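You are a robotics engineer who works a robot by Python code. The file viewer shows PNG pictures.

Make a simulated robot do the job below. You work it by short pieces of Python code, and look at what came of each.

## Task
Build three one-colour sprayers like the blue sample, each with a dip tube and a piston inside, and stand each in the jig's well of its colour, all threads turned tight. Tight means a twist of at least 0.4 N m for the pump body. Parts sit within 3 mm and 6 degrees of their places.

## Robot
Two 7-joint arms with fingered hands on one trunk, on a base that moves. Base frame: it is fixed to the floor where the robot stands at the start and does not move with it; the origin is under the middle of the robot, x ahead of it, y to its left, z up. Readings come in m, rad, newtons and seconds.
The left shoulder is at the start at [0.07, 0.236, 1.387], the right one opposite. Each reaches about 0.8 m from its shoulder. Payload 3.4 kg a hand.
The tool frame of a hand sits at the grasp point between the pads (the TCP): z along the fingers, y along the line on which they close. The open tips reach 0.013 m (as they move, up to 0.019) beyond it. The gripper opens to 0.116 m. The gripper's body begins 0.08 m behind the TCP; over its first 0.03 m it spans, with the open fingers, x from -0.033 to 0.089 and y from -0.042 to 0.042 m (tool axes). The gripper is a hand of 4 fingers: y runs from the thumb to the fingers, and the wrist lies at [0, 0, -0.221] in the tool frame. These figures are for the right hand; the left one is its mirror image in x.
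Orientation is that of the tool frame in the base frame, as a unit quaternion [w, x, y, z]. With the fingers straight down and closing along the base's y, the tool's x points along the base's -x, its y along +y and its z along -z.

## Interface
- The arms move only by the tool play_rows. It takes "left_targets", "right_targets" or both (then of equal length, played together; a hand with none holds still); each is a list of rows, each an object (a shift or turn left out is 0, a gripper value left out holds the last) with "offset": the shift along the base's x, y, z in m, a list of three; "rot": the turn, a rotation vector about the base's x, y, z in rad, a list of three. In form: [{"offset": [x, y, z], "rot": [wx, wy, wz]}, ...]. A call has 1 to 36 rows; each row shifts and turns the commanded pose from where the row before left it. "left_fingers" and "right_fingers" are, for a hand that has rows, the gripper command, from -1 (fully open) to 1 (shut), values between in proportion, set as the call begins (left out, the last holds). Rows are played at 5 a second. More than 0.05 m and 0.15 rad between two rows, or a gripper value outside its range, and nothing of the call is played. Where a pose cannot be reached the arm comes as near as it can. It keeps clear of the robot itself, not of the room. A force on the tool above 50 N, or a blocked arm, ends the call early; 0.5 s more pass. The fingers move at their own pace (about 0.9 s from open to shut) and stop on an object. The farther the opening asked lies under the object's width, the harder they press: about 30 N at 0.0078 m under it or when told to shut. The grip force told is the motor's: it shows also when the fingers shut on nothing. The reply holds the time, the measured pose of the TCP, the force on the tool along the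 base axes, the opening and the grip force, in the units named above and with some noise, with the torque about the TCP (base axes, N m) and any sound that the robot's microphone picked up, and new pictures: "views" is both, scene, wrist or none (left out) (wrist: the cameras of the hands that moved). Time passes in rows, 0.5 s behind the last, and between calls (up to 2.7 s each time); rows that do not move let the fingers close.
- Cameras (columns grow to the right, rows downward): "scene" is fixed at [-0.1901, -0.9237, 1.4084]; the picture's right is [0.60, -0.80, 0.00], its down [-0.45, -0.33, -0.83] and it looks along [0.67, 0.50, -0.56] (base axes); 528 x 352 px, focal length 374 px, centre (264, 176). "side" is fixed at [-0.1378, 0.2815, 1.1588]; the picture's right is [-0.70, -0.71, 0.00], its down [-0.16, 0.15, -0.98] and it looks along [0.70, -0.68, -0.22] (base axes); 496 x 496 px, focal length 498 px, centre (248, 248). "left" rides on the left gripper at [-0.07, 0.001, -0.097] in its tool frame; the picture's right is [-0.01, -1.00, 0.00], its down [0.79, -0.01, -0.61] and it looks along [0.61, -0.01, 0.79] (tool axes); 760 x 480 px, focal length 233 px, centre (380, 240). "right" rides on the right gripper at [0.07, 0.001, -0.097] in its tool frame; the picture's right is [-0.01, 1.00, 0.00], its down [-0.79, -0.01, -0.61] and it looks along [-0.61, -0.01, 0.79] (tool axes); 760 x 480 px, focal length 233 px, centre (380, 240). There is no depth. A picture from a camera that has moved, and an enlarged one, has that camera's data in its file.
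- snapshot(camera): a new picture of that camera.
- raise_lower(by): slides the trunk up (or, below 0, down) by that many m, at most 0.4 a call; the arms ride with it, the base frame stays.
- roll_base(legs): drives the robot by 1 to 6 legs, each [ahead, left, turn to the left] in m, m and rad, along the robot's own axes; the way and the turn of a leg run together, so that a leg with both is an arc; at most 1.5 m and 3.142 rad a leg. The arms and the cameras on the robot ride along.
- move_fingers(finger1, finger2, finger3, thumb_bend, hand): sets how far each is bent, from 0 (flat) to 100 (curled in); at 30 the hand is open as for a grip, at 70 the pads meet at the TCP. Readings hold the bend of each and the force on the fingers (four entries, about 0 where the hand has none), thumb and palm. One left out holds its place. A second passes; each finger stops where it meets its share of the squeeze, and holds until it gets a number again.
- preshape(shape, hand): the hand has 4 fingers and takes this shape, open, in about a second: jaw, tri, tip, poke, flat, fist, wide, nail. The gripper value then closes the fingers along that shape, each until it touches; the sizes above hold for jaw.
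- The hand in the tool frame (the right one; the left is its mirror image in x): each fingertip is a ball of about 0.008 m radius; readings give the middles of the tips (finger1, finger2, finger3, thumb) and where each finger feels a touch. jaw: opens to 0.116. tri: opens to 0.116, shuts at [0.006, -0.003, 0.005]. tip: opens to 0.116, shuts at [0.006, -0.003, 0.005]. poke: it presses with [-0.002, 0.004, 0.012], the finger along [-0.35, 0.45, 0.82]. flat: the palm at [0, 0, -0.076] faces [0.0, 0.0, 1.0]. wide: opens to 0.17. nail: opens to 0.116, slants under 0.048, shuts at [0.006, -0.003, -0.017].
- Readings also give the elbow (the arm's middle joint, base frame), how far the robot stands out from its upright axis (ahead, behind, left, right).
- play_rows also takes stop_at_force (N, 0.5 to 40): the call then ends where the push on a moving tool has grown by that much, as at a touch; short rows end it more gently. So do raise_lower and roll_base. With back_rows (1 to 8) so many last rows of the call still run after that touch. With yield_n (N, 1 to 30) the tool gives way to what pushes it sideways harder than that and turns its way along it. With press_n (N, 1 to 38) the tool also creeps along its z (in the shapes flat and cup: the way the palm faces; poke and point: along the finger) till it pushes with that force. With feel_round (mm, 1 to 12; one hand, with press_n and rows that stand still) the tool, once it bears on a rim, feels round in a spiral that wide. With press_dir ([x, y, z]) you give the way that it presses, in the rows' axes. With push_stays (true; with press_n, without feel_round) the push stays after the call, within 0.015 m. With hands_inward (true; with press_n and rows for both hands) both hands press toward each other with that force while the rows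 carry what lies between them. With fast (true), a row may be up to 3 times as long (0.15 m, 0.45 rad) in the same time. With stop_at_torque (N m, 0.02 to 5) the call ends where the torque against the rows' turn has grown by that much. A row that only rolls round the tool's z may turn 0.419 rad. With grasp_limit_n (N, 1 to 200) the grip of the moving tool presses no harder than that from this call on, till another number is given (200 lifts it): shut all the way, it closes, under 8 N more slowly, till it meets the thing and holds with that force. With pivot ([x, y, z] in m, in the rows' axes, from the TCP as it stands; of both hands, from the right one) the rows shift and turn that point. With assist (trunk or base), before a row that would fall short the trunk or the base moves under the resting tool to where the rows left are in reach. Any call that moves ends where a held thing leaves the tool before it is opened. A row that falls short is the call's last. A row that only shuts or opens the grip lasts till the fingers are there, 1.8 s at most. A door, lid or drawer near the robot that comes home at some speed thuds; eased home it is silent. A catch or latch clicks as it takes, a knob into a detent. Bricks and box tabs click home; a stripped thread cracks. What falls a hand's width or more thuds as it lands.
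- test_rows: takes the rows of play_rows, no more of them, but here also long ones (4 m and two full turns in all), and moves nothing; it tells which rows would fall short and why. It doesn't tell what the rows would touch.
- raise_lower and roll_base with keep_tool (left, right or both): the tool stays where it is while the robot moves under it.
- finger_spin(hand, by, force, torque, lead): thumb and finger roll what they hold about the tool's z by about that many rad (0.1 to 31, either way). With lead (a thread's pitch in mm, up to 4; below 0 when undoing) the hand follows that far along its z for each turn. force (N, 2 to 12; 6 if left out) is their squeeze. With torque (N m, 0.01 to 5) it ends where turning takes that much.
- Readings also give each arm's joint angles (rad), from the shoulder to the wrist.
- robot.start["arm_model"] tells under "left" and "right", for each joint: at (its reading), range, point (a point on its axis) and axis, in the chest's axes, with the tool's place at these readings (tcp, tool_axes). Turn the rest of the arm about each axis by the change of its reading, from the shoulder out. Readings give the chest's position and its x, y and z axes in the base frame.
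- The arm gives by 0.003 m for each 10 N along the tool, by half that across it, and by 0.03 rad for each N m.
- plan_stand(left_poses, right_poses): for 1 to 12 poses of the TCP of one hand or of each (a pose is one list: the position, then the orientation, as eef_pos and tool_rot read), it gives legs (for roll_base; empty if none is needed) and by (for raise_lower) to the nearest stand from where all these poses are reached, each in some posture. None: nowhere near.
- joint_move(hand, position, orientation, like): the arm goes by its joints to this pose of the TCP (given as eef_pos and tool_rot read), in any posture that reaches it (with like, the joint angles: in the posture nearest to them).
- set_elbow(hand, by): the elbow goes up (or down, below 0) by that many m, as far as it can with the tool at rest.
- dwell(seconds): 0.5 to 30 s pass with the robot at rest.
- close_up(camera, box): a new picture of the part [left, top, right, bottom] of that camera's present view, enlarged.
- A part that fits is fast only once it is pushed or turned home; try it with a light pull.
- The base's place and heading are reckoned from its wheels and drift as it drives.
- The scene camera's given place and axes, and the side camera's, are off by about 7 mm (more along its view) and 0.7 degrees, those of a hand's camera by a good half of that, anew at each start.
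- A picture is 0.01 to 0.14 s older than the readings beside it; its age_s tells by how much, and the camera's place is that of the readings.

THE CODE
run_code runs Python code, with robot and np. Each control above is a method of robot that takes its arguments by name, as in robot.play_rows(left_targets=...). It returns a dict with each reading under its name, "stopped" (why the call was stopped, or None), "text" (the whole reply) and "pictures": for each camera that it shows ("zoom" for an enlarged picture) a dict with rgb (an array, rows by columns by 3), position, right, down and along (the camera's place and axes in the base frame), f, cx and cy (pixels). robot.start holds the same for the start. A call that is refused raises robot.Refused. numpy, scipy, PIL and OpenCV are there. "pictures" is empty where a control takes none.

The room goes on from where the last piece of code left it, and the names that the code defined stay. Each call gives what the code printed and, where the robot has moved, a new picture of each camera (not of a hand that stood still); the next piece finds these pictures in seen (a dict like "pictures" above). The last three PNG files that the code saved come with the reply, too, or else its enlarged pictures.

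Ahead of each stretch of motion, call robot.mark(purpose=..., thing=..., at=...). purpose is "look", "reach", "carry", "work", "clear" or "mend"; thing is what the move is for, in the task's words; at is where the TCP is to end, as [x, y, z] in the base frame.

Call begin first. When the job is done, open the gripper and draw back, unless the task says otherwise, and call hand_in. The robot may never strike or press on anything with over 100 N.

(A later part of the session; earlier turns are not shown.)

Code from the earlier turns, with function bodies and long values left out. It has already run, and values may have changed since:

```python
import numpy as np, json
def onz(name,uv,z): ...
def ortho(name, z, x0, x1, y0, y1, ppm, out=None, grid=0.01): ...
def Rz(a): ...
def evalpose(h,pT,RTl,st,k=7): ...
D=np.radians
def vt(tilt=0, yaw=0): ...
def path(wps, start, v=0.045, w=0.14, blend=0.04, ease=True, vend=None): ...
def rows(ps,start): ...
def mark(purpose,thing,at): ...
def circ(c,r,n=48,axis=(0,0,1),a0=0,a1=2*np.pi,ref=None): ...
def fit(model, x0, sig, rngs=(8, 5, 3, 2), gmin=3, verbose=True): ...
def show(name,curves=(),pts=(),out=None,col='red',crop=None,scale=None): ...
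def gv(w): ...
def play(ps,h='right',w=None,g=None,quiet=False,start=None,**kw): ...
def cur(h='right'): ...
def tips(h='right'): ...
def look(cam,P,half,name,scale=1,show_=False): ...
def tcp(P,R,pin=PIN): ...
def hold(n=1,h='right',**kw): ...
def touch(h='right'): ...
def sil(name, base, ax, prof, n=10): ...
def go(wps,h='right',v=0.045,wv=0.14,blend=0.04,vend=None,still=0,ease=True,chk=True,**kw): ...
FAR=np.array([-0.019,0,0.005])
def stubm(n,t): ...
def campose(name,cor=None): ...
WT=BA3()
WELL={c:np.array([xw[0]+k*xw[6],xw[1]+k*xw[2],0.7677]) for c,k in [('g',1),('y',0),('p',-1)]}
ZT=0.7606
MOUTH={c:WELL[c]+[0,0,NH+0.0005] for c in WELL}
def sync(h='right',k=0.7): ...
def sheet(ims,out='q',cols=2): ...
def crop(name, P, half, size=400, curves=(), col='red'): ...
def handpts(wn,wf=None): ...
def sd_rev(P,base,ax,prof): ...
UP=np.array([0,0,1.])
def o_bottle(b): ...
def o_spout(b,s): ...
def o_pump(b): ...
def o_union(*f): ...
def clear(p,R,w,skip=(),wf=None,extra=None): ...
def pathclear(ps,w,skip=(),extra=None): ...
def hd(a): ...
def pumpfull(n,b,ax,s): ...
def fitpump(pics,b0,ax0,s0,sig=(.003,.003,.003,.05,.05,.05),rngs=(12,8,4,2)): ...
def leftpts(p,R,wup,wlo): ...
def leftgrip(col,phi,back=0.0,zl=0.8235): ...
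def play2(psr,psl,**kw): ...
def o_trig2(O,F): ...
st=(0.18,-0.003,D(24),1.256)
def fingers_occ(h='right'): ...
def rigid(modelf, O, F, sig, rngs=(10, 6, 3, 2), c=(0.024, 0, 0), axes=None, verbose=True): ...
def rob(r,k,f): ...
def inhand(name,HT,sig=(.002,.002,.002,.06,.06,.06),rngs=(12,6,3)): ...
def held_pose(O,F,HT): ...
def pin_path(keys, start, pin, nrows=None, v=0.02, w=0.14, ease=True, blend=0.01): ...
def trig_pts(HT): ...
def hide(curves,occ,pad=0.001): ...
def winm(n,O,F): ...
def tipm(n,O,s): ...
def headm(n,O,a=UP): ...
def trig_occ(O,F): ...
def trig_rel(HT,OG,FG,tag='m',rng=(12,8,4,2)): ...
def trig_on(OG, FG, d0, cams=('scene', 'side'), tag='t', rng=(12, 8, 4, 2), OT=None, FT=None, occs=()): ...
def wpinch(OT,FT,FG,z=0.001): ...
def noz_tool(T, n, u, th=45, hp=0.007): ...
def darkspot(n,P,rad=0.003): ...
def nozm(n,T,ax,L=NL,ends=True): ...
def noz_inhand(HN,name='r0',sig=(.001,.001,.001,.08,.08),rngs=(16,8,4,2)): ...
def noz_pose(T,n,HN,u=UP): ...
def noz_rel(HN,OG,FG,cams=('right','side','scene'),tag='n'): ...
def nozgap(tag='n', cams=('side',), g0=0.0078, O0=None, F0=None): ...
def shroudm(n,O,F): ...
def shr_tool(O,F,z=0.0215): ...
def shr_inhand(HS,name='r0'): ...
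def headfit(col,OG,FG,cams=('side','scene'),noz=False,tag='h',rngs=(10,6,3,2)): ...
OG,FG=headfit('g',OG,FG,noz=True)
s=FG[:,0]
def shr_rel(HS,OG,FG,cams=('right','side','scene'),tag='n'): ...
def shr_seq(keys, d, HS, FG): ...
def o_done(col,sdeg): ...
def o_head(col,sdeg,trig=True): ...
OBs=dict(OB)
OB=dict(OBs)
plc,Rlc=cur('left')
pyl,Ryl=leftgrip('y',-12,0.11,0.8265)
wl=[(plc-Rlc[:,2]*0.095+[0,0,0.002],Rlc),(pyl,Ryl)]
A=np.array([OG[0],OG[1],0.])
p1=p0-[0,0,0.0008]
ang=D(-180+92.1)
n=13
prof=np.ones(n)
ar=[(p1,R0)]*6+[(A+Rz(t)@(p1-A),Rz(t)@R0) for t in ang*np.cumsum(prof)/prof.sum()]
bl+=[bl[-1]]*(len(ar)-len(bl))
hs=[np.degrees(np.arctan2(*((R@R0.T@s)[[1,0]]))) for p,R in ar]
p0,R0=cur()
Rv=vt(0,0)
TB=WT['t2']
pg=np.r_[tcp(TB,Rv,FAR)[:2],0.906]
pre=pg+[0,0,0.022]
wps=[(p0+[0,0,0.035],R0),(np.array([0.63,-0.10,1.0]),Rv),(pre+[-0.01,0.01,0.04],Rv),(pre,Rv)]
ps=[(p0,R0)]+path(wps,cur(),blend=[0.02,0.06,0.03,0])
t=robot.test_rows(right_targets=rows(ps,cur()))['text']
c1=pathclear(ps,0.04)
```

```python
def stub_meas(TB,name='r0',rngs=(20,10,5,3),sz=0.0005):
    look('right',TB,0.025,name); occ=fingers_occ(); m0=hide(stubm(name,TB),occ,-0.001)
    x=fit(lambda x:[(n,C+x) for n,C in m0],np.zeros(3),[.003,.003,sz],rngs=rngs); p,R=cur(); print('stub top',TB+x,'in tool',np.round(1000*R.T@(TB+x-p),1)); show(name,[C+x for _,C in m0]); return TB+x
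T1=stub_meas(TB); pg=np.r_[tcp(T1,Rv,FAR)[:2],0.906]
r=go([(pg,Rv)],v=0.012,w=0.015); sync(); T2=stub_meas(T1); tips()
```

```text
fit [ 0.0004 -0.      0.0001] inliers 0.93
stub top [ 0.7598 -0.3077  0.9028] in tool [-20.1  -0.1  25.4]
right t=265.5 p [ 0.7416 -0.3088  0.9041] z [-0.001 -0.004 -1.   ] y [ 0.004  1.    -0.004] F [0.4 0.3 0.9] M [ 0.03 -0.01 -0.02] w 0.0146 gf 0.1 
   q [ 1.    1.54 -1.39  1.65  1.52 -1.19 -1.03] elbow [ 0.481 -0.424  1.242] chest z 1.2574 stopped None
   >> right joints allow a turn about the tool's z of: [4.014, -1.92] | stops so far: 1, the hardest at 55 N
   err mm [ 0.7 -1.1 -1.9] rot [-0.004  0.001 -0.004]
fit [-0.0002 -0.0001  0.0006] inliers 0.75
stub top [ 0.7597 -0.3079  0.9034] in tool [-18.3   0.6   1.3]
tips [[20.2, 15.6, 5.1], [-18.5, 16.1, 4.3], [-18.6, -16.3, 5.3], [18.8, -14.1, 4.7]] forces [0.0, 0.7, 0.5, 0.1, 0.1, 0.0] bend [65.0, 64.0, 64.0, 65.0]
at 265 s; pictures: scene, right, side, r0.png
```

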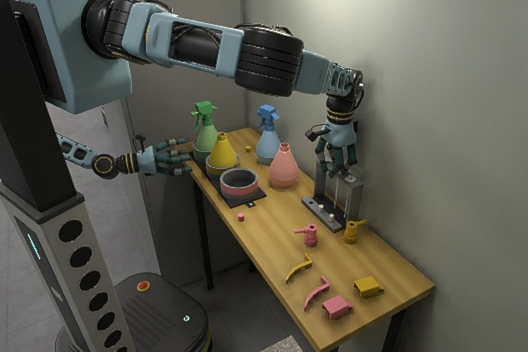

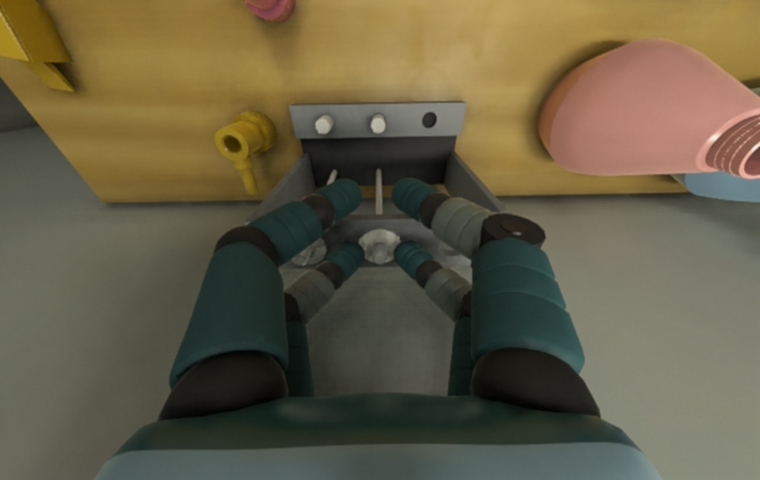

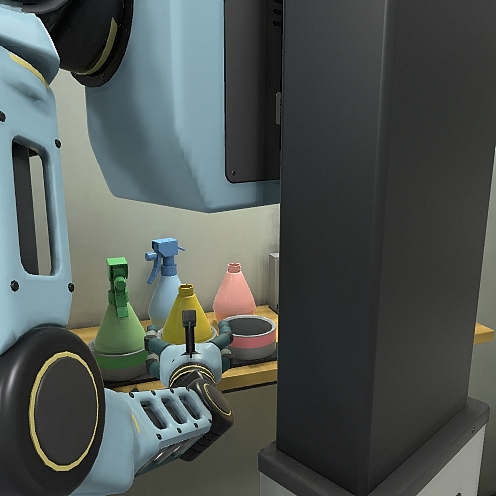

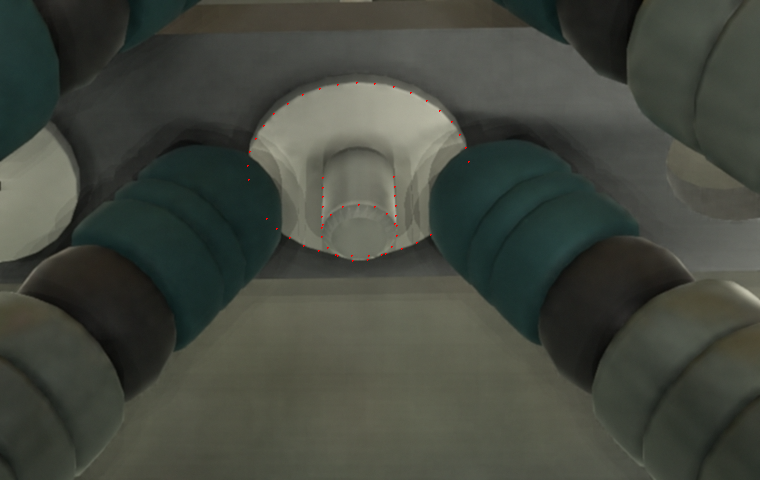

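```python
hold(3,g=1,grasp_limit_n=4); tips(); touch(); p0,R0=cur()
mark('carry','dip tube',np.r_[tcp(MOUTH['y'],Rv,FAR)[:2],0.915])
r=go([(p0+[0,0,0.15],R0)],v=0.03); sync(); tips(); touch()
p,R=cur(); Tt=p+R@(R0.T@(T2-p0)); T3=stub_meas(Tt,rngs=(10,5,3)); look('scene',Tt-[0,0,0.06],0.08,'c0',2,show_=True)
```

```text
right t=266.6 p [ 0.741  -0.3093  0.9052] z [ 0.001 -0.004 -1.   ] y [ 0.004  1.    -0.004] F [0.8 0.2 2.3] M [-0.01 -0.01 -0.01] w 0.0016 gf 4.0 
   q [ 1.    1.55 -1.39  1.65  1.52 -1.19 -1.03] elbow [ 0.483 -0.425  1.241] chest z 1.2574 stopped None
   >> right joints allow a turn about the tool's z of: [4.014, -1.92] | stops so far: 1, the hardest at 55 N
   err mm [-0.3 -0.9  0.5] rot [-0.002 -0.001 -0.003]
tips [[17.8, 5.7, 3.2], [-19.0, 10.9, 4.9], [-19.3, -11.1, 4.9], [19.1, -6.8, 3.6]] forces [0.0, 5.4, 5.4, 0.0, 0.1, 0.0] bend [71.0, 68.0, 68.0, 72.0]
{'right_touch': [None, [-0.0196, 0.0106, 0.0128], [-0.0193, -0.0112, 0.0133], None]}
right t=268.6 p [ 0.741  -0.3085  1.0554] z [-0.001 -0.004 -1.   ] y [ 0.004  1.    -0.004] F [ 0.4 -0.2  0.1] M [-0.02  0.01 -0.01] w 0.0016 gf 3.7 
   q [ 1.17  1.64 -1.13  1.74  1.6  -1.61 -1.04] elbow [ 0.466 -0.435  1.267] chest z 1.2574 stopped None
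   >> right joints allow a turn about the tool's z of: [4.014, -1.92] | stops so far: 1, the hardest at 55 N
   err mm [-0.4 -0.   0.7] rot [-0.003  0.001 -0.003]
tips [[17.8, 5.7, 3.2], [-19.0, 10.9, 4.9], [-19.3, -11.1, 4.9], [19.1, -6.8, 3.6]] forces [0.0, 4.3, 4.2, 0.1, 0.0, 0.0] bend [71.0, 68.0, 68.0, 72.0]
{'right_touch': [None, [-0.0189, 0.0095, 0.0107], [-0.0186, -0.0108, 0.0127], None]}
fit [ 0.0009 -0.0002 -0.0019] inliers 0.41
stub top [ 0.7603 -0.3081  1.052 ] in tool [-19.2   0.4   3.2]
at 269 s; pictures: scene, right, left, side, r0.png, c0.png
```

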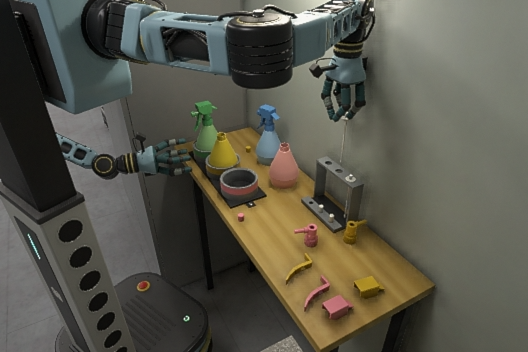

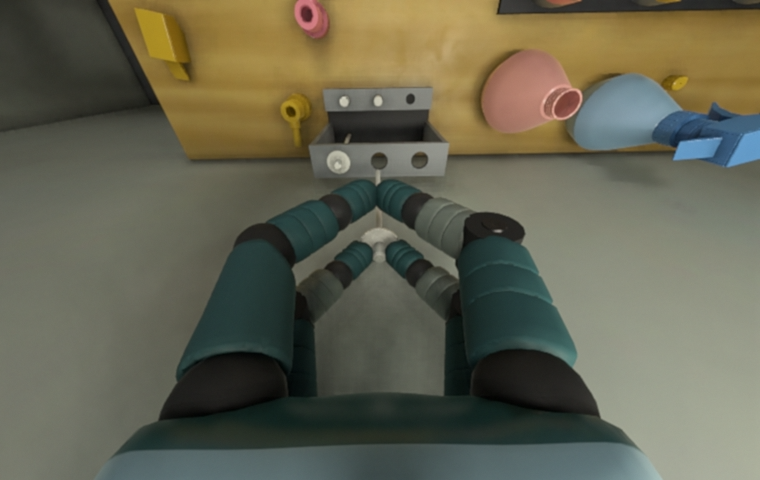

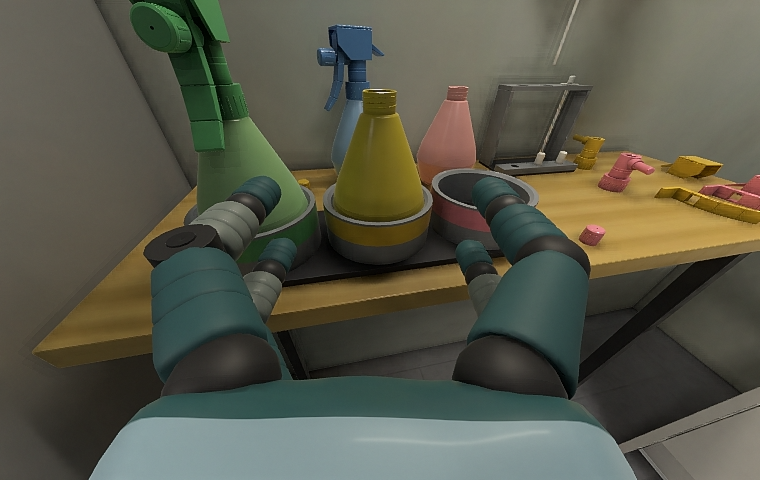

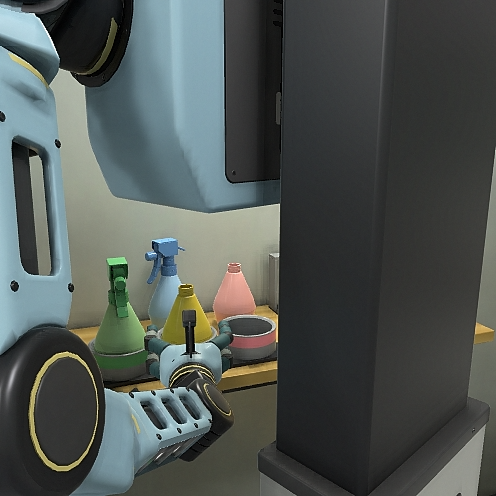

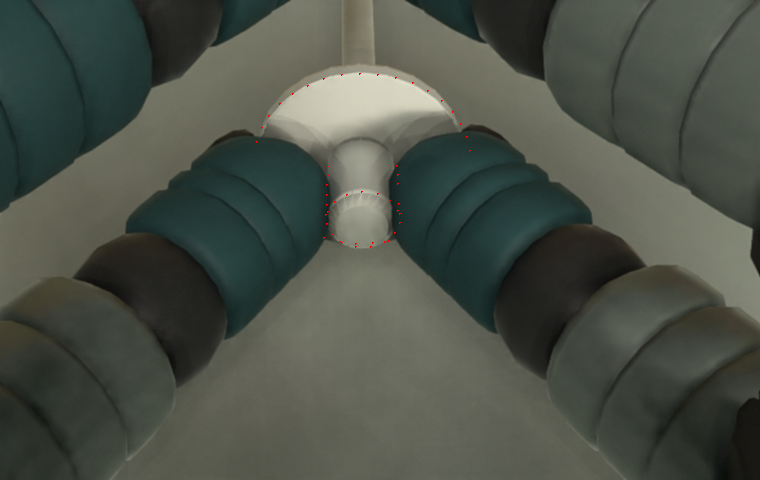

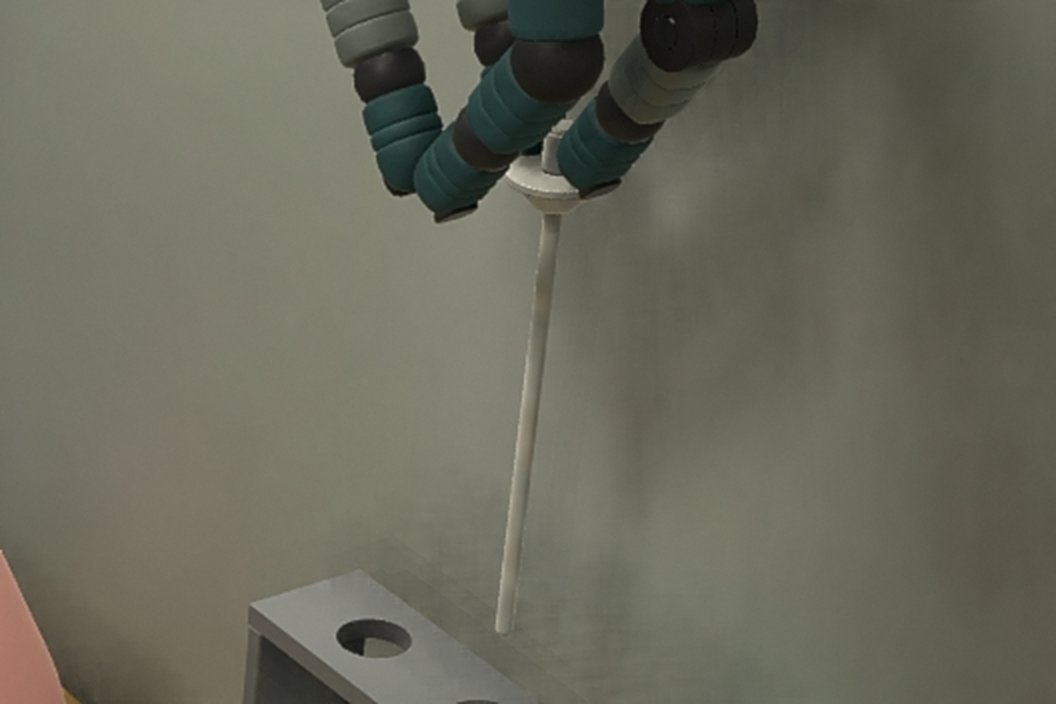

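```python
p0,R0=cur(); HTu=R0.T@(T3-p0); M=MOUTH['y']
tipw=onz('c0',(504,631),T3[2]-0.133); print('tip guess',tipw,'top',T3)
pa=np.r_[M[:2]-(Rv@HTu)[:2],1.05]
r=go([(np.array([0.66,-0.22,1.06]),Rv),(pa,Rv)],blend=0.06); sync(); tips()
p,R=cur(); Tt=p+R@HTu
for cam in('side','left','scene'): look(cam,M+[0,0,0.02],0.04,'u'+cam)
sheet([crop('u'+cam,M+[0,0,0.02],0.04,530,[np.linspace(Tt,Tt-[0,0,0.15],40),circ(M,0.0117,30)]) for cam in('side','left','scene')],'q',3)
```

```text
tip guess [ 0.7589 -0.3122  0.919 ] top [ 0.7603 -0.3081  1.052 ]
right t=271.7 p [0.5504 0.0132 1.0498] z [ 0.002  0.    -1.   ] y [-0.006  1.     0.   ] F [ 0.6 -0.5 -0.2] M [ 0.01 -0.01  0.  ] w 0.0014 gf 4.4 
   q [ 1.26  0.84 -1.2   2.3   1.5  -1.81  0.26] elbow [ 0.597 -0.28   1.208] chest z 1.254 stopped None
   >> right joints allow a turn about the tool's z of: [2.793, -3.142] | stops so far: 1, the hardest at 55 N
   err mm [-1.1  1.5 -0.2] rot [ 0.    -0.002  0.006]
tips [[17.8, 5.7, 3.2], [-19.0, 10.9, 4.9], [-19.3, -11.1, 4.9], [19.1, -6.8, 3.6]] forces [0.1, 4.4, 3.9, 0.0, 0.0, 0.1] bend [71.0, 68.0, 68.0, 72.0]
at 272 s; pictures: scene, right, side, q.png
```

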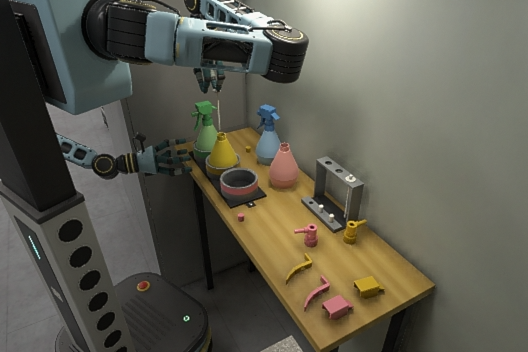

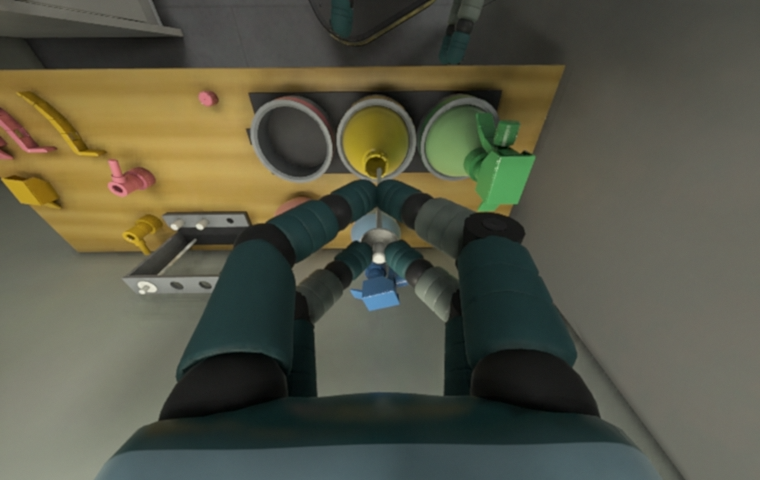

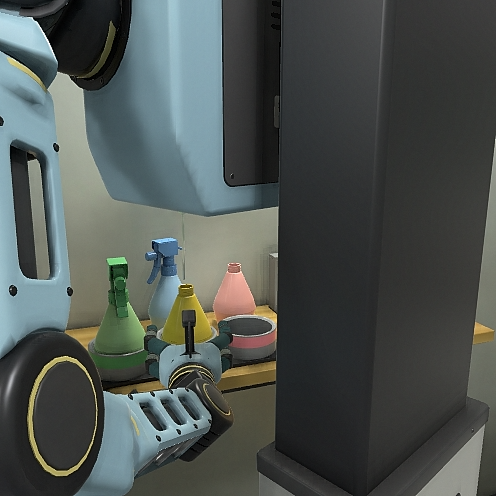

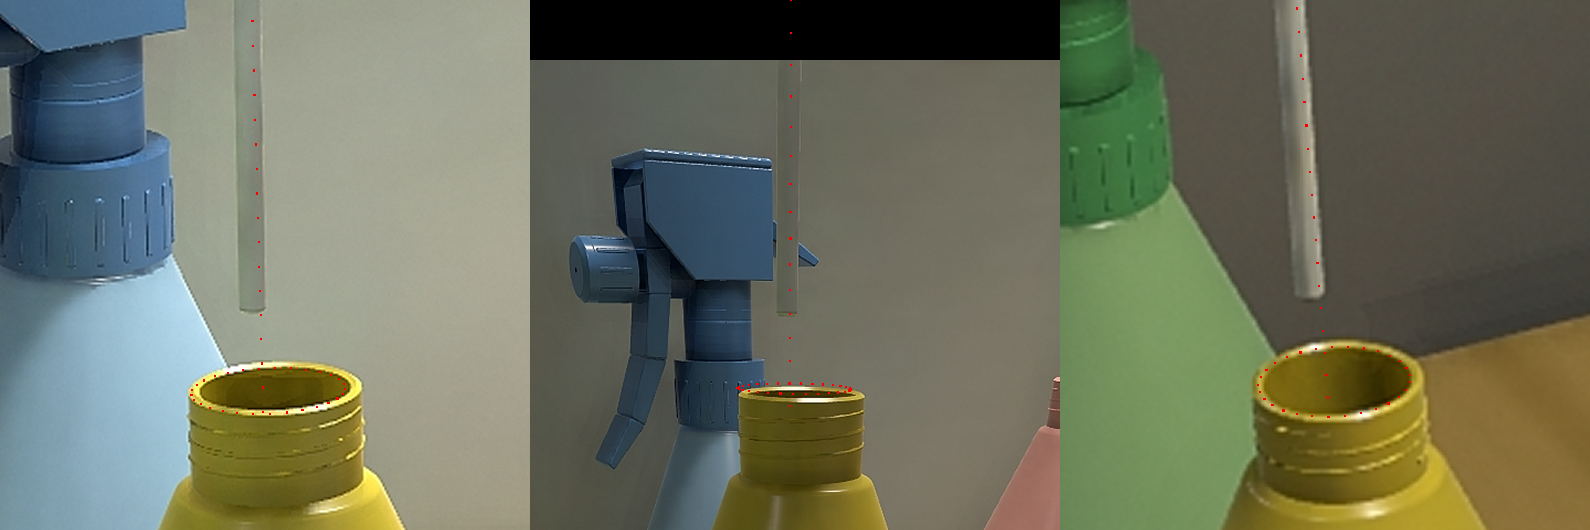

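```python
p0,R0=cur(); p1=p0+[0.0015,-0.002,0]
r=go([(p1-[0,0,0.012],R0),(np.r_[p1[:2],0.926],R0)],v=0.025,blend=0.006); sync(); tips()
p,R=cur(); Tt=p+R@HTu; ims=[]
def flange(n,t): return [(n,circ(t-[0,0,0.012],0.0125,30,UP,-1.5,1.5,campose(n)[0]-t))]+sil(n,t-[0,0,0.03],UP,[(0,0.002),(0.008,0.002)],5)
for cam in('side','left','scene'): look(cam,M+[0,0,0.008],0.03,'u'+cam)
sheet([crop('u'+cam,M+[0,0,0.008],0.03,530,[circ(Tt-[0,0,.011],0.0125,30),circ(M,0.0133,30)]) for cam in('side','left','scene')],'q',3)
```

```text
right t=273.9 p [0.5515 0.0079 0.9264] z [ 0.002  0.    -1.   ] y [-0.006  1.     0.   ] F [ 0.4 -0.7  0. ] M [-0.01 -0.02  0.  ] w 0.0014 gf 3.3 
   q [ 1.03  0.88 -1.4   2.24  1.14 -1.58  0.17] elbow [ 0.575 -0.296  1.158] chest z 1.254 stopped None
   >> right joints allow a turn about the tool's z of: [3.142, -3.142] | stops so far: 1, the hardest at 55 N
   err mm [-0.7 -2.9  0.4] rot [ 0.    -0.001  0.004]
tips [[17.8, 5.7, 3.2], [-19.0, 9.5, 5.5], [-19.3, -11.1, 4.9], [19.1, -6.8, 3.6]] forces [0.0, 4.1, 3.9, 0.0, 0.0, 0.1] bend [71.0, 68.0, 68.0, 72.0]
at 274 s; pictures: scene, right, side, q.png
```

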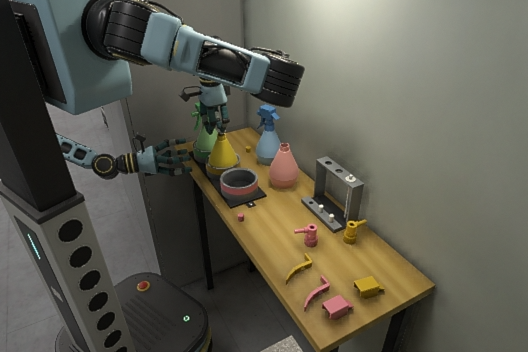

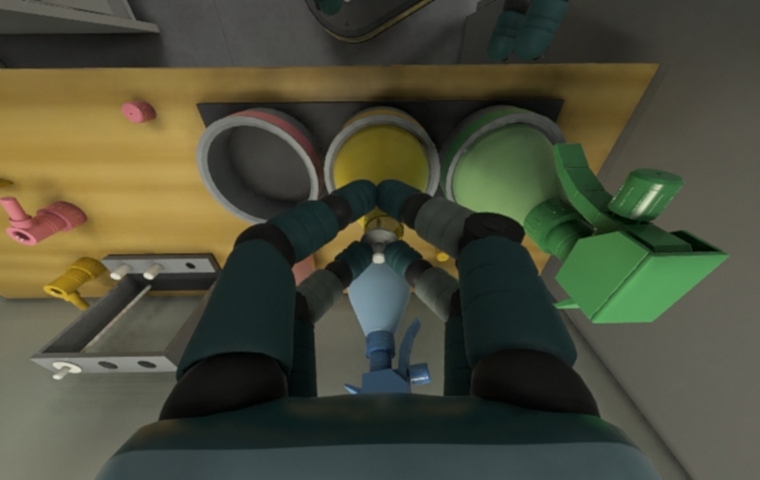

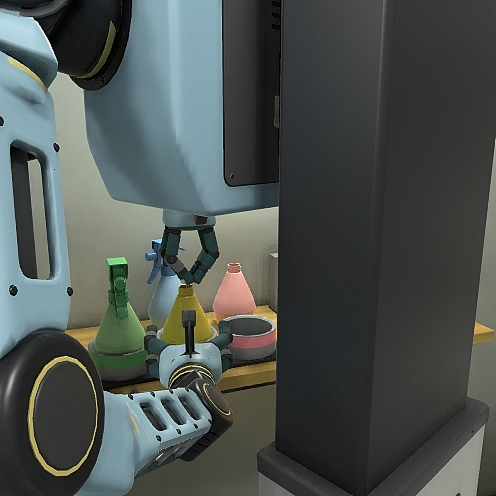

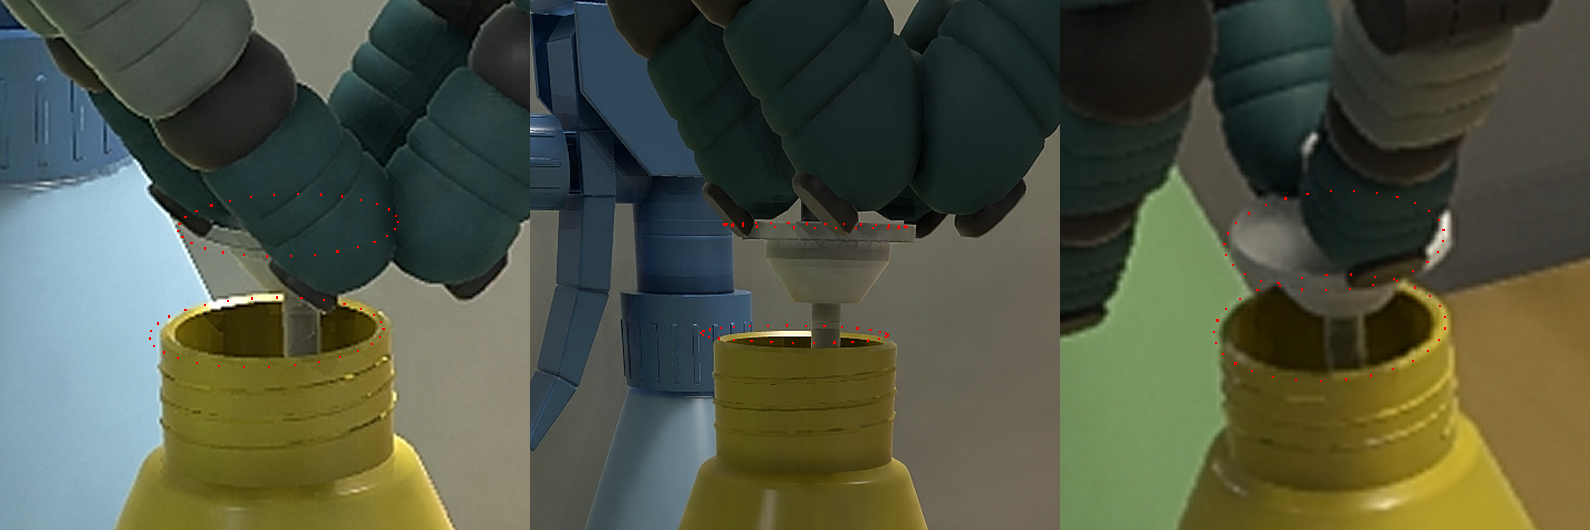

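```python
p0,R0=cur(); p1=p0+[0.0003,0.0027,0]
ps=[(p1-[0,0,x],R0) for x in(0.002,0.005,0.008,0.010,0.0115,0.0125)]
r=play(ps,stop_at_force=3); sync(); tips()
p,R=cur(); Tt=p+R@HTu
for cam in('side','left','scene'): look(cam,M+[0,0,0.004],0.03,'u'+cam)
sheet([crop('u'+cam,M+[0,0,0.004],0.03,530) for cam in('side','left','scene')],'q',3)
```

```text
right t=275.4 p [0.5543 0.0115 0.9148] z [ 0.004  0.001 -1.   ] y [-0.006  1.     0.001] F [-0.2 -0.1  2.2] M [ 0.01 -0.02 -0.05] w 0.0014 gf 4.0 
   q [ 1.01  0.86 -1.42  2.2   1.11 -1.56  0.16] elbow [ 0.576 -0.293  1.154] chest z 1.2541 stopped None
   >> right joints allow a turn about the tool's z of: [3.142, -3.316] | stops so far: 1, the hardest at 55 N
   err mm [2.3 0.1 1. ] rot [ 0.001 -0.003  0.002]
tips [[17.8, 5.7, 3.2], [-19.0, 9.5, 5.5], [-19.3, -11.1, 4.9], [19.1, -6.8, 3.6]] forces [0.0, 4.7, 4.7, 0.0, 0.1, 0.0] bend [71.0, 68.0, 68.0, 72.0]
at 276 s; pictures: scene, right, left, side, q.png
```

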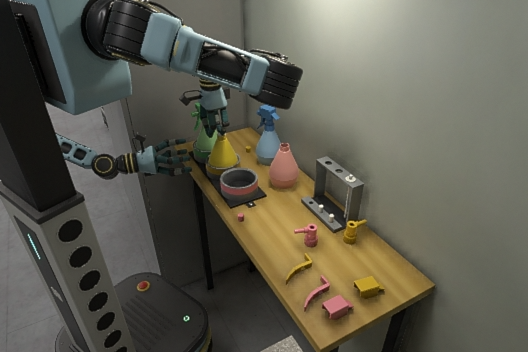

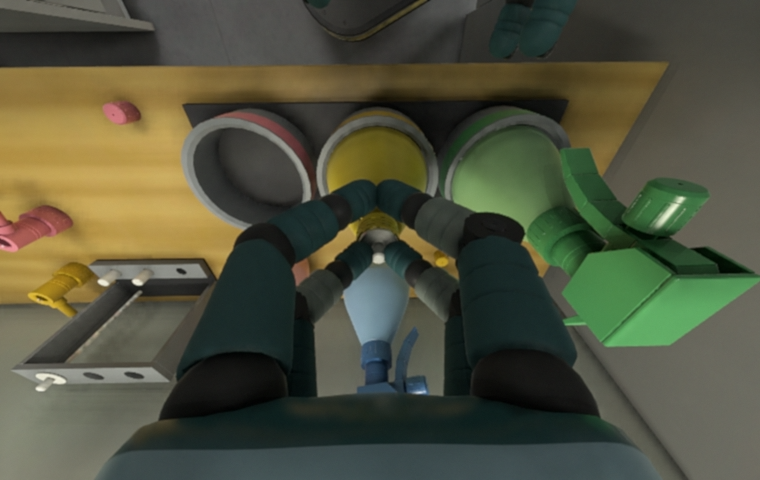

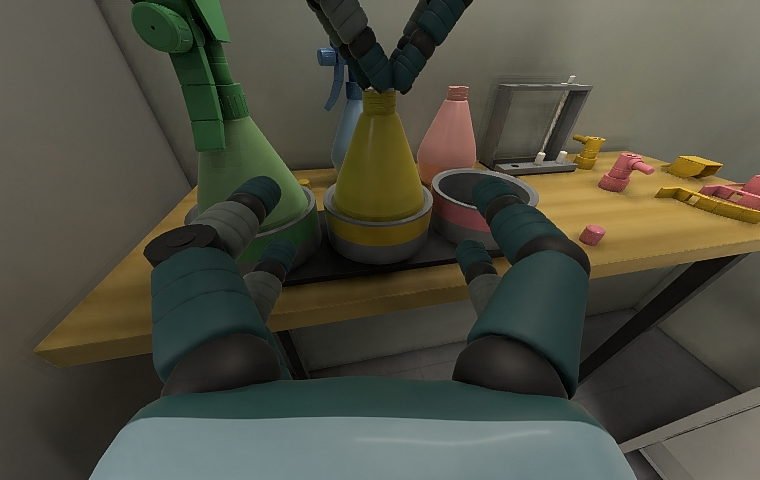

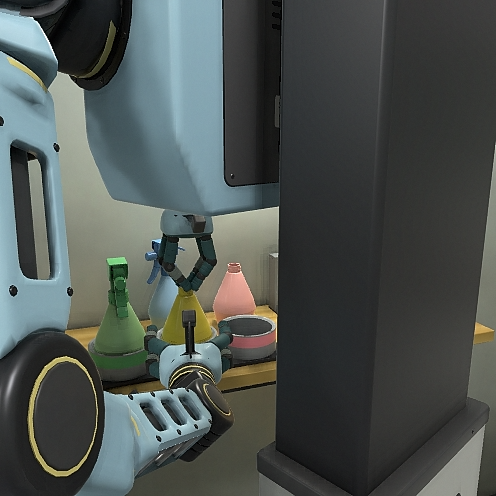

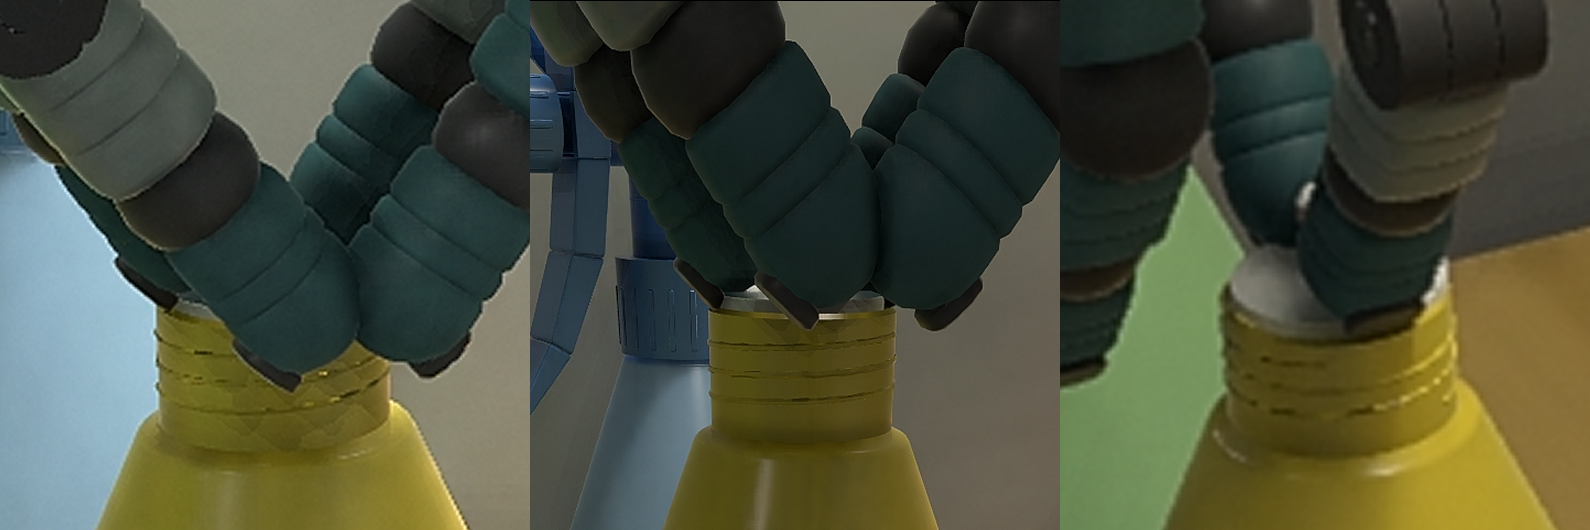

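```python
b0=np.array([0.7195,-0.420,ZT]); look('scene',b0+[0,0,0.03],0.045,'c0')
PB,a_,PS,mm=fitpump(['c0'],b0,UP,hd(0),(.003,.003,.0003,.002,.002,.15),rngs=(14,8,4,2)); print(PB,np.degrees(np.arctan2(PS[1],PS[0])))
sheet([crop('c0',PB+[0,0,.03],0.045,600,[C for _,C in mm])],'q',1)
OB['ypump']=o_union(o_pump(PB),o_spout(PB,PS)); OB['ybot']=o_union(o_bottle(WELL['y']),lambda P:sd_rev(P,WELL['y'],UP,[(0,.004),(.145,.004)]))
for yaw in range(-120,131,10):
    R=vt(0,yaw); pg=np.r_[PB[:2],ZT+0.017]
    c=pathclear([(pg+[0,0,z],R) for z in np.arange(0,0.07,0.005)],0.03,skip=('table',)); print(yaw,c,'ik %.2f'%evalpose('right',pg,R,st)[0])
```

```text
fit [-0.0008 -0.0014  0.     -0.0223  0.0263 -0.0014] inliers 0.78
[ 0.7182 -0.4218  0.7606] -0.09575067983279457
-120 {'wall': 18, 'rack': -14, 'ypump': -8, 'ppump': 26, 'pis': 24} ik 0.52
-110 {'wall': 18, 'rack': -14, 'ypump': -8, 'ppump': 26} ik 0.52
-100 {'wall': 19, 'rack': -4, 'ypump': -2, 'ppump': 23} ik 0.52
-90 {'wall': 21, 'rack': 4, 'ypump': 4, 'ppump': 22} ik 0.52
-80 {'wall': 19, 'rack': -1, 'ypump': -2, 'ppump': 25} ik 0.52
-70 {'wall': 18, 'rack': -7, 'ypump': -8} ik 0.52
-60 {'wall': 18, 'rack': -10, 'ypump': -8} ik 0.52
-50 {'wall': 21, 'rack': -10, 'ypump': -8, 'pis': 24} ik 0.52
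-40 {'wall': 24, 'rack': -5, 'ypump': -7, 'pis': 18} ik 0.52
-30 {'rack': -6, 'ypump': -2, 'pis': 13} ik 0.52
-20 {'rack': -10, 'ypump': 2, 'pis': 11} ik 0.52
-10 {'rack': -10, 'ypump': 5, 'pis': 12} ik 0.52
0 {'rack': -6, 'ypump': 5, 'pis': 17} ik 0.52
10 {'rack': -5, 'ypump': 5, 'pis': 17} ik 0.52
20 {'rack': 0, 'ypump': 2, 'pis': 12} ik 0.52
30 {'rack': -1, 'ypump': -3, 'ppump': 25, 'pis': 11} ik 0.52
40 {'wall': 24, 'rack': -2, 'ypump': -7, 'ppump': 22, 'pis': 13} ik 0.52
50 {'wall': 21, 'rack': -4, 'ypump': -8, 'ppump': 23, 'pis': 18} ik 0.52
60 {'wall': 18, 'rack': -1, 'ypump': -8, 'ppump': 26, 'pis': 24} ik 0.52
70 {'wall': 18, 'rack': -5, 'ypump': -8, 'ppump': 26} ik 0.52
80 {'wall': 19, 'rack': 0, 'ypump': -2, 'ppump': 23} ik 0.52
90 {'wall': 21, 'rack': 4, 'ypump': 4, 'ppump': 22} ik 0.52
100 {'wall': 19, 'rack': -1, 'ypump': -2, 'ppump': 25} ik 0.52
110 {'wall': 18, 'rack': -7, 'ypump': -8} ik 0.52
120 {'wall': 18, 'rack': -10, 'ypump': -8} ik 0.52
130 {'wall': 15, 'rack': -10, 'ypump': -8, 'pis': 24} ik 0.52
at 276 s; pictures: q.png
```

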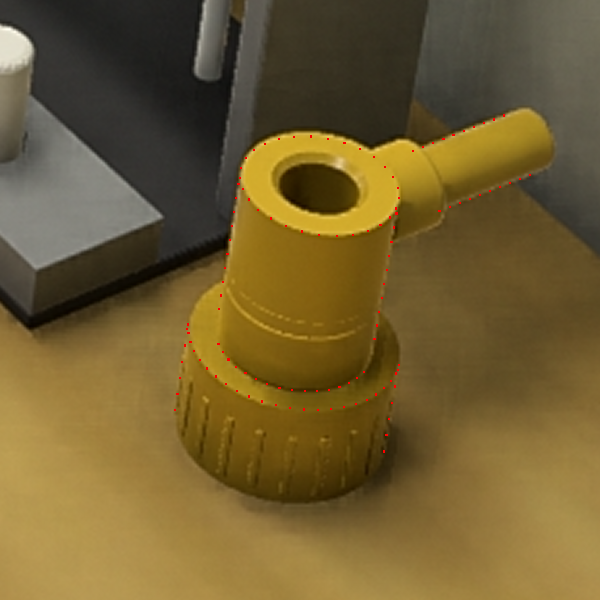

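```python
look('scene',[0.75,-0.36,0.84],0.09,'c0',2)
R=vt(0,90); pg=np.r_[PB[:2],ZT+0.017]
for z in(0,0.02,0.04):
    H=handpts(0.03); P=pg+[0,0,z]+H[:,:3]@R.T; dd=OB['rack'](P)-H[:,3]; i=np.argsort(dd)[:4]; print(z,[(np.round(1000*H[j]).tolist(),round(1000*dd[j],1)) for j in i])
g=np.array(np.meshgrid(np.arange(0.69,0.79,0.001),np.arange(-0.39,-0.22,0.001),[0.77,0.83,0.888],indexing='ij')).reshape(3,-1).T; ins=g[OB['rack'](g)<=0]
for z in(0.77,0.83,0.888): q=ins[abs(ins[:,2]-z)<1e-6]; print(z,q.min(0),q.max(0))
im=ortho('c0',0.89,0.72,0.80,-0.40,-0.33,8000,'o1')
```

```text
0 [([-23.0, -32.0, -88.0, 11.0], np.float64(3.8)), ([-23.0, -16.0, -88.0, 11.0], np.float64(5.3)), ([-21.0, -31.0, -105.0, 11.0], np.float64(5.8)), ([-40.0, -8.0, -96.0, 8.0], np.float64(6.8))]
0.02 [([-23.0, -32.0, -88.0, 11.0], np.float64(3.8)), ([-23.0, -16.0, -88.0, 11.0], np.float64(5.3)), ([-40.0, -8.0, -96.0, 8.0], np.float64(7.1)), ([-19.0, -45.0, -46.0, 10.0], np.float64(8.8))]
0.04 [([-19.0, -50.0, -39.0, 10.0], np.float64(8.8)), ([-19.0, -45.0, -46.0, 10.0], np.float64(8.8)), ([-19.0, -41.0, -54.0, 10.0], np.float64(8.8)), ([-19.0, -32.0, -70.0, 10.0], np.float64(8.8))]
0.77 [ 0.701 -0.384  0.77 ] [ 0.779 -0.232  0.77 ]
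0.83 [ 0.741 -0.384  0.83 ] [ 0.779 -0.232  0.83 ]
0.888 [ 0.741 -0.384  0.888] [ 0.779 -0.232  0.888]
at 276 s; pictures: o1.png
```

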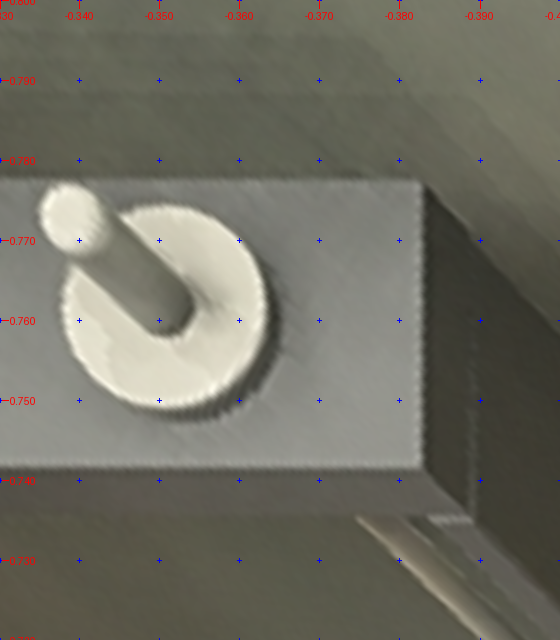

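```python
p0,R0=cur(); Rp_=vt(0,90); pg=np.r_[PB[0],PB[1]-0.0005,ZT+0.017]; pre=pg+[0,-0.002,0.058]
wps=[(p0+[0,0,0.035],R0),(np.array([0.62,-0.25,0.95]),vt(0,35)),(np.array([0.69,-0.43,0.915]),Rp_),(pre+[0,-0.003,0.03],Rp_),(pre,Rp_)]
ps=[(p0,R0)]+path(wps,cur(),blend=[0.02,0.06,0.03,0.015,0]); t=robot.test_rows(right_targets=rows(ps+[(pg+[0,0,0.03],Rp_),(pg,Rp_)],cur()))['text']; c1=pathclear(ps[2:],0.03); print(len(ps),c1,t.split('\n')[0])
if 'every row' in t and min(c1.values())>=4:
    mark('clear','dip tube',p0+[0,0,0.03]); play(ps[:1],w=0.03,quiet=True)
    mark('reach','yellow pump body',pg); play(ps[1:]); sync()
    look('right',PB+[0,0,0.03],0.05,'r0'); b,a_,s_,mm=fitpump(['r0'],PB,UP,PS,(.003,.003,.0005,.001,.001,.1),rngs=(24,12,6,3)); print(b,np.degrees(np.arctan2(s_[1],s_[0]))); show('r0',[C for _,C in mm],scale=1.3)
    look('scene',M,0.03,'c1',show_=True)
```

```text
19 {'wall': 21, 'ybot': 23, 'rack': 11, 'ypump': 16} every row is in reach
right t=280.7 p [ 0.717  -0.4264  0.836 ] z [-0.002  0.004 -1.   ] y [-1.     0.004  0.002] F [0.8 0.9 0. ] M [-0.01 -0.01 -0.01] w 0.03 gf 0.0 
   q [ 0.9   1.58 -1.58  1.37  1.74 -0.9  -3.  ] elbow [ 0.471 -0.43   1.24 ] chest z 1.2588 stopped None
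   >> right joints allow a turn about the tool's z of: [5.934, 0.0] | stops so far: 1, the hardest at 55 N
   err mm [-1.2 -2.1  0.4] rot [ 0.004  0.002 -0.004]
fit [ 0.0028  0.0002 -0.0008 -0.0001 -0.0001  0.175 ] inliers 0.56
[ 0.721  -0.4216  0.7599] 9.929039237787169
at 281 s; pictures: scene, right, left, side, r0.png, c1.png
```

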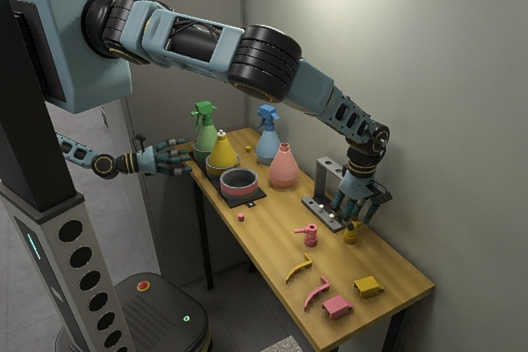

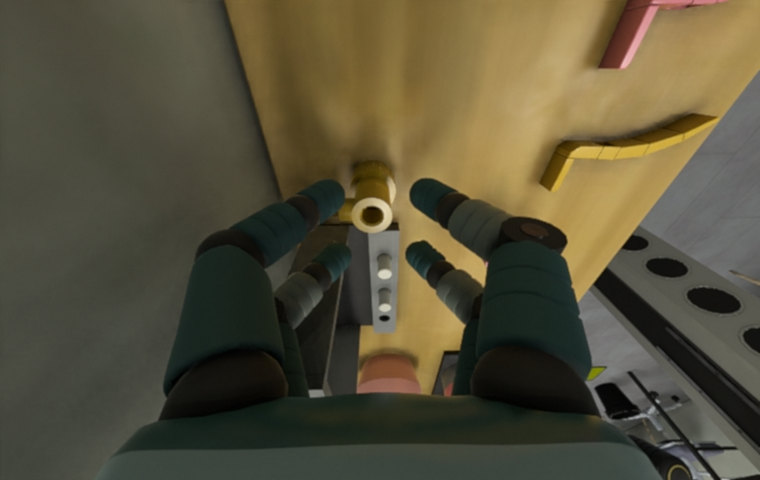

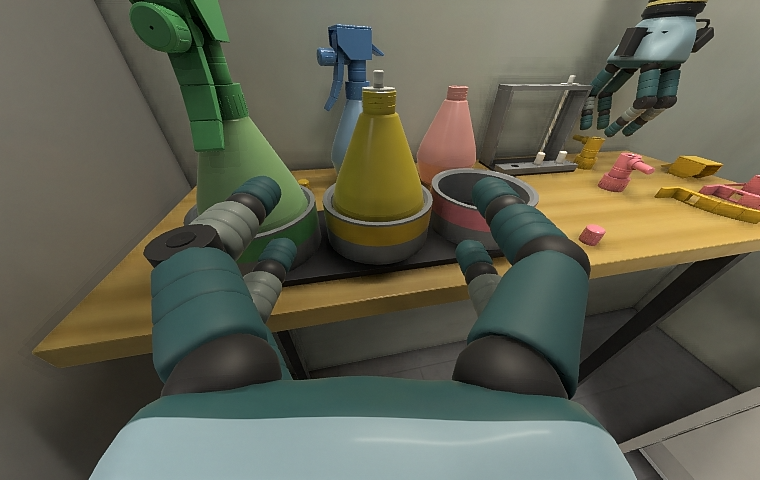

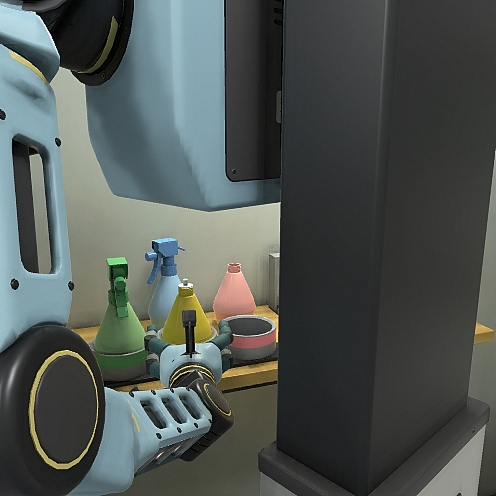

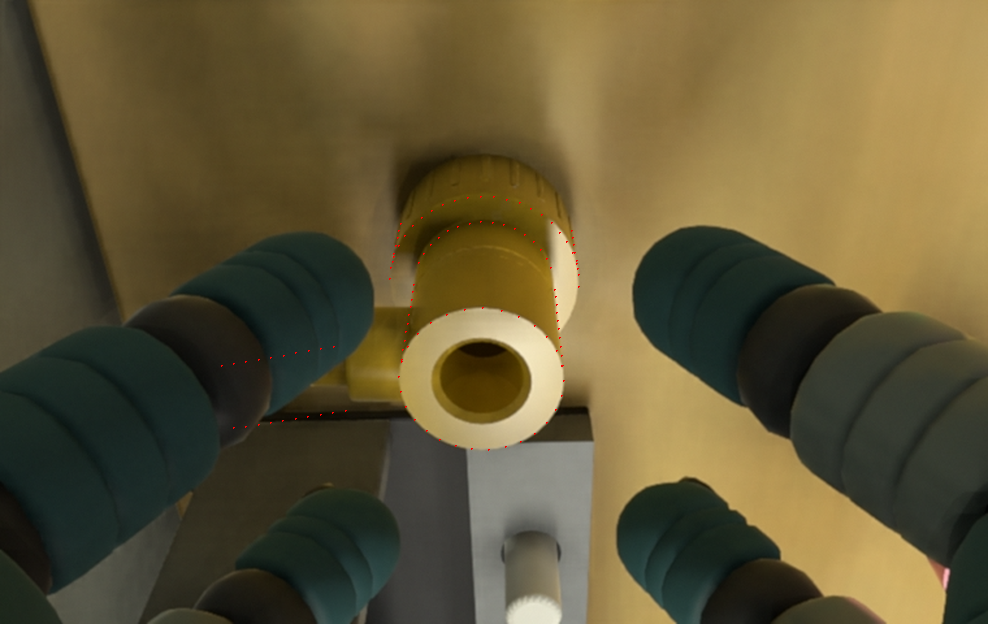

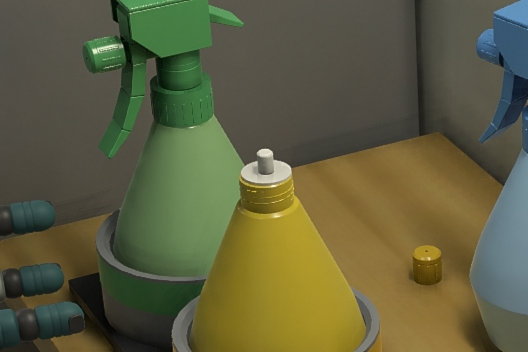

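```python
PBm=np.r_[b[:2],ZT]; pg=np.r_[PBm[0]-0.0003,PBm[1]-0.0003,ZT+0.017]
r=go([(pg+[0,0,0.047],Rp_),(pg,Rp_)],v=0.012,blend=0.004,stop_at_force=4); sync(); tips()
def fitpump2(pics,b0,ax0,s0,sig,rngs=(16,8,4,2)):
    F0=np.array([s0,np.cross(ax0,s0),ax0]).T; occ=fingers_occ()
    O,F,mm=rigid(lambda O,F:hide(sum([pumpfull(n,O,F[:,2],F[:,0])+[(n,circ(O+F[:,2]*0.052,0.0073,20,F[:,2]))] for n in pics],[]),occ,0.0),np.array(b0),F0,sig,rngs,c=(0,0,0.02)); return O,F[:,2],F[:,0],mm
look('right',PBm+[0,0,0.035],0.05,'r0'); b,a_,s_,mm=fitpump2(['r0'],PBm,UP,PS,(.003,.003,.001,.001,.001,.05)); p,R=cur(); print('base in tool',np.round(1000*R.T@(b-p),1),np.degrees(np.arctan2(s_[1],s_[0]))); show('r0',[C for _,C in mm],scale=1.3)
```

```text
right t=284.2 p [ 0.721  -0.4198  0.7762] z [-0.003 -0.008 -1.   ] y [-1.     0.004  0.003] F [ 0.1  0.  -0.5] M [0.   0.02 0.05] w 0.03 gf 0.1 
   q [ 0.05  1.35 -0.66  1.2   1.56 -0.94 -3.  ] elbow [ 0.474 -0.417  1.178] chest z 1.2547 stopped None
   >> right joints allow a turn about the tool's z of: [5.934, 0.0] | stops so far: 1, the hardest at 55 N
   err mm [ 0.3  2.1 -1.4] rot [-0.008  0.003 -0.004]
tips [[19.0, 22.9, 5.1], [-19.2, 24.2, 5.3], [-18.4, -23.3, 5.2], [19.3, -23.1, 5.5]] forces [0.0, 0.0, 0.0, 0.0, 0.0, 0.0] bend [60.0, 60.0, 60.0, 60.0]
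fit [ 0.9 -1.8 -0.2] [-0.   0.   0.3] [] inliers 0.42
base in tool [ 2.9 -1.  16.3] 0.23481502143798375
at 284 s; pictures: scene, right, left, side, r0.png
```

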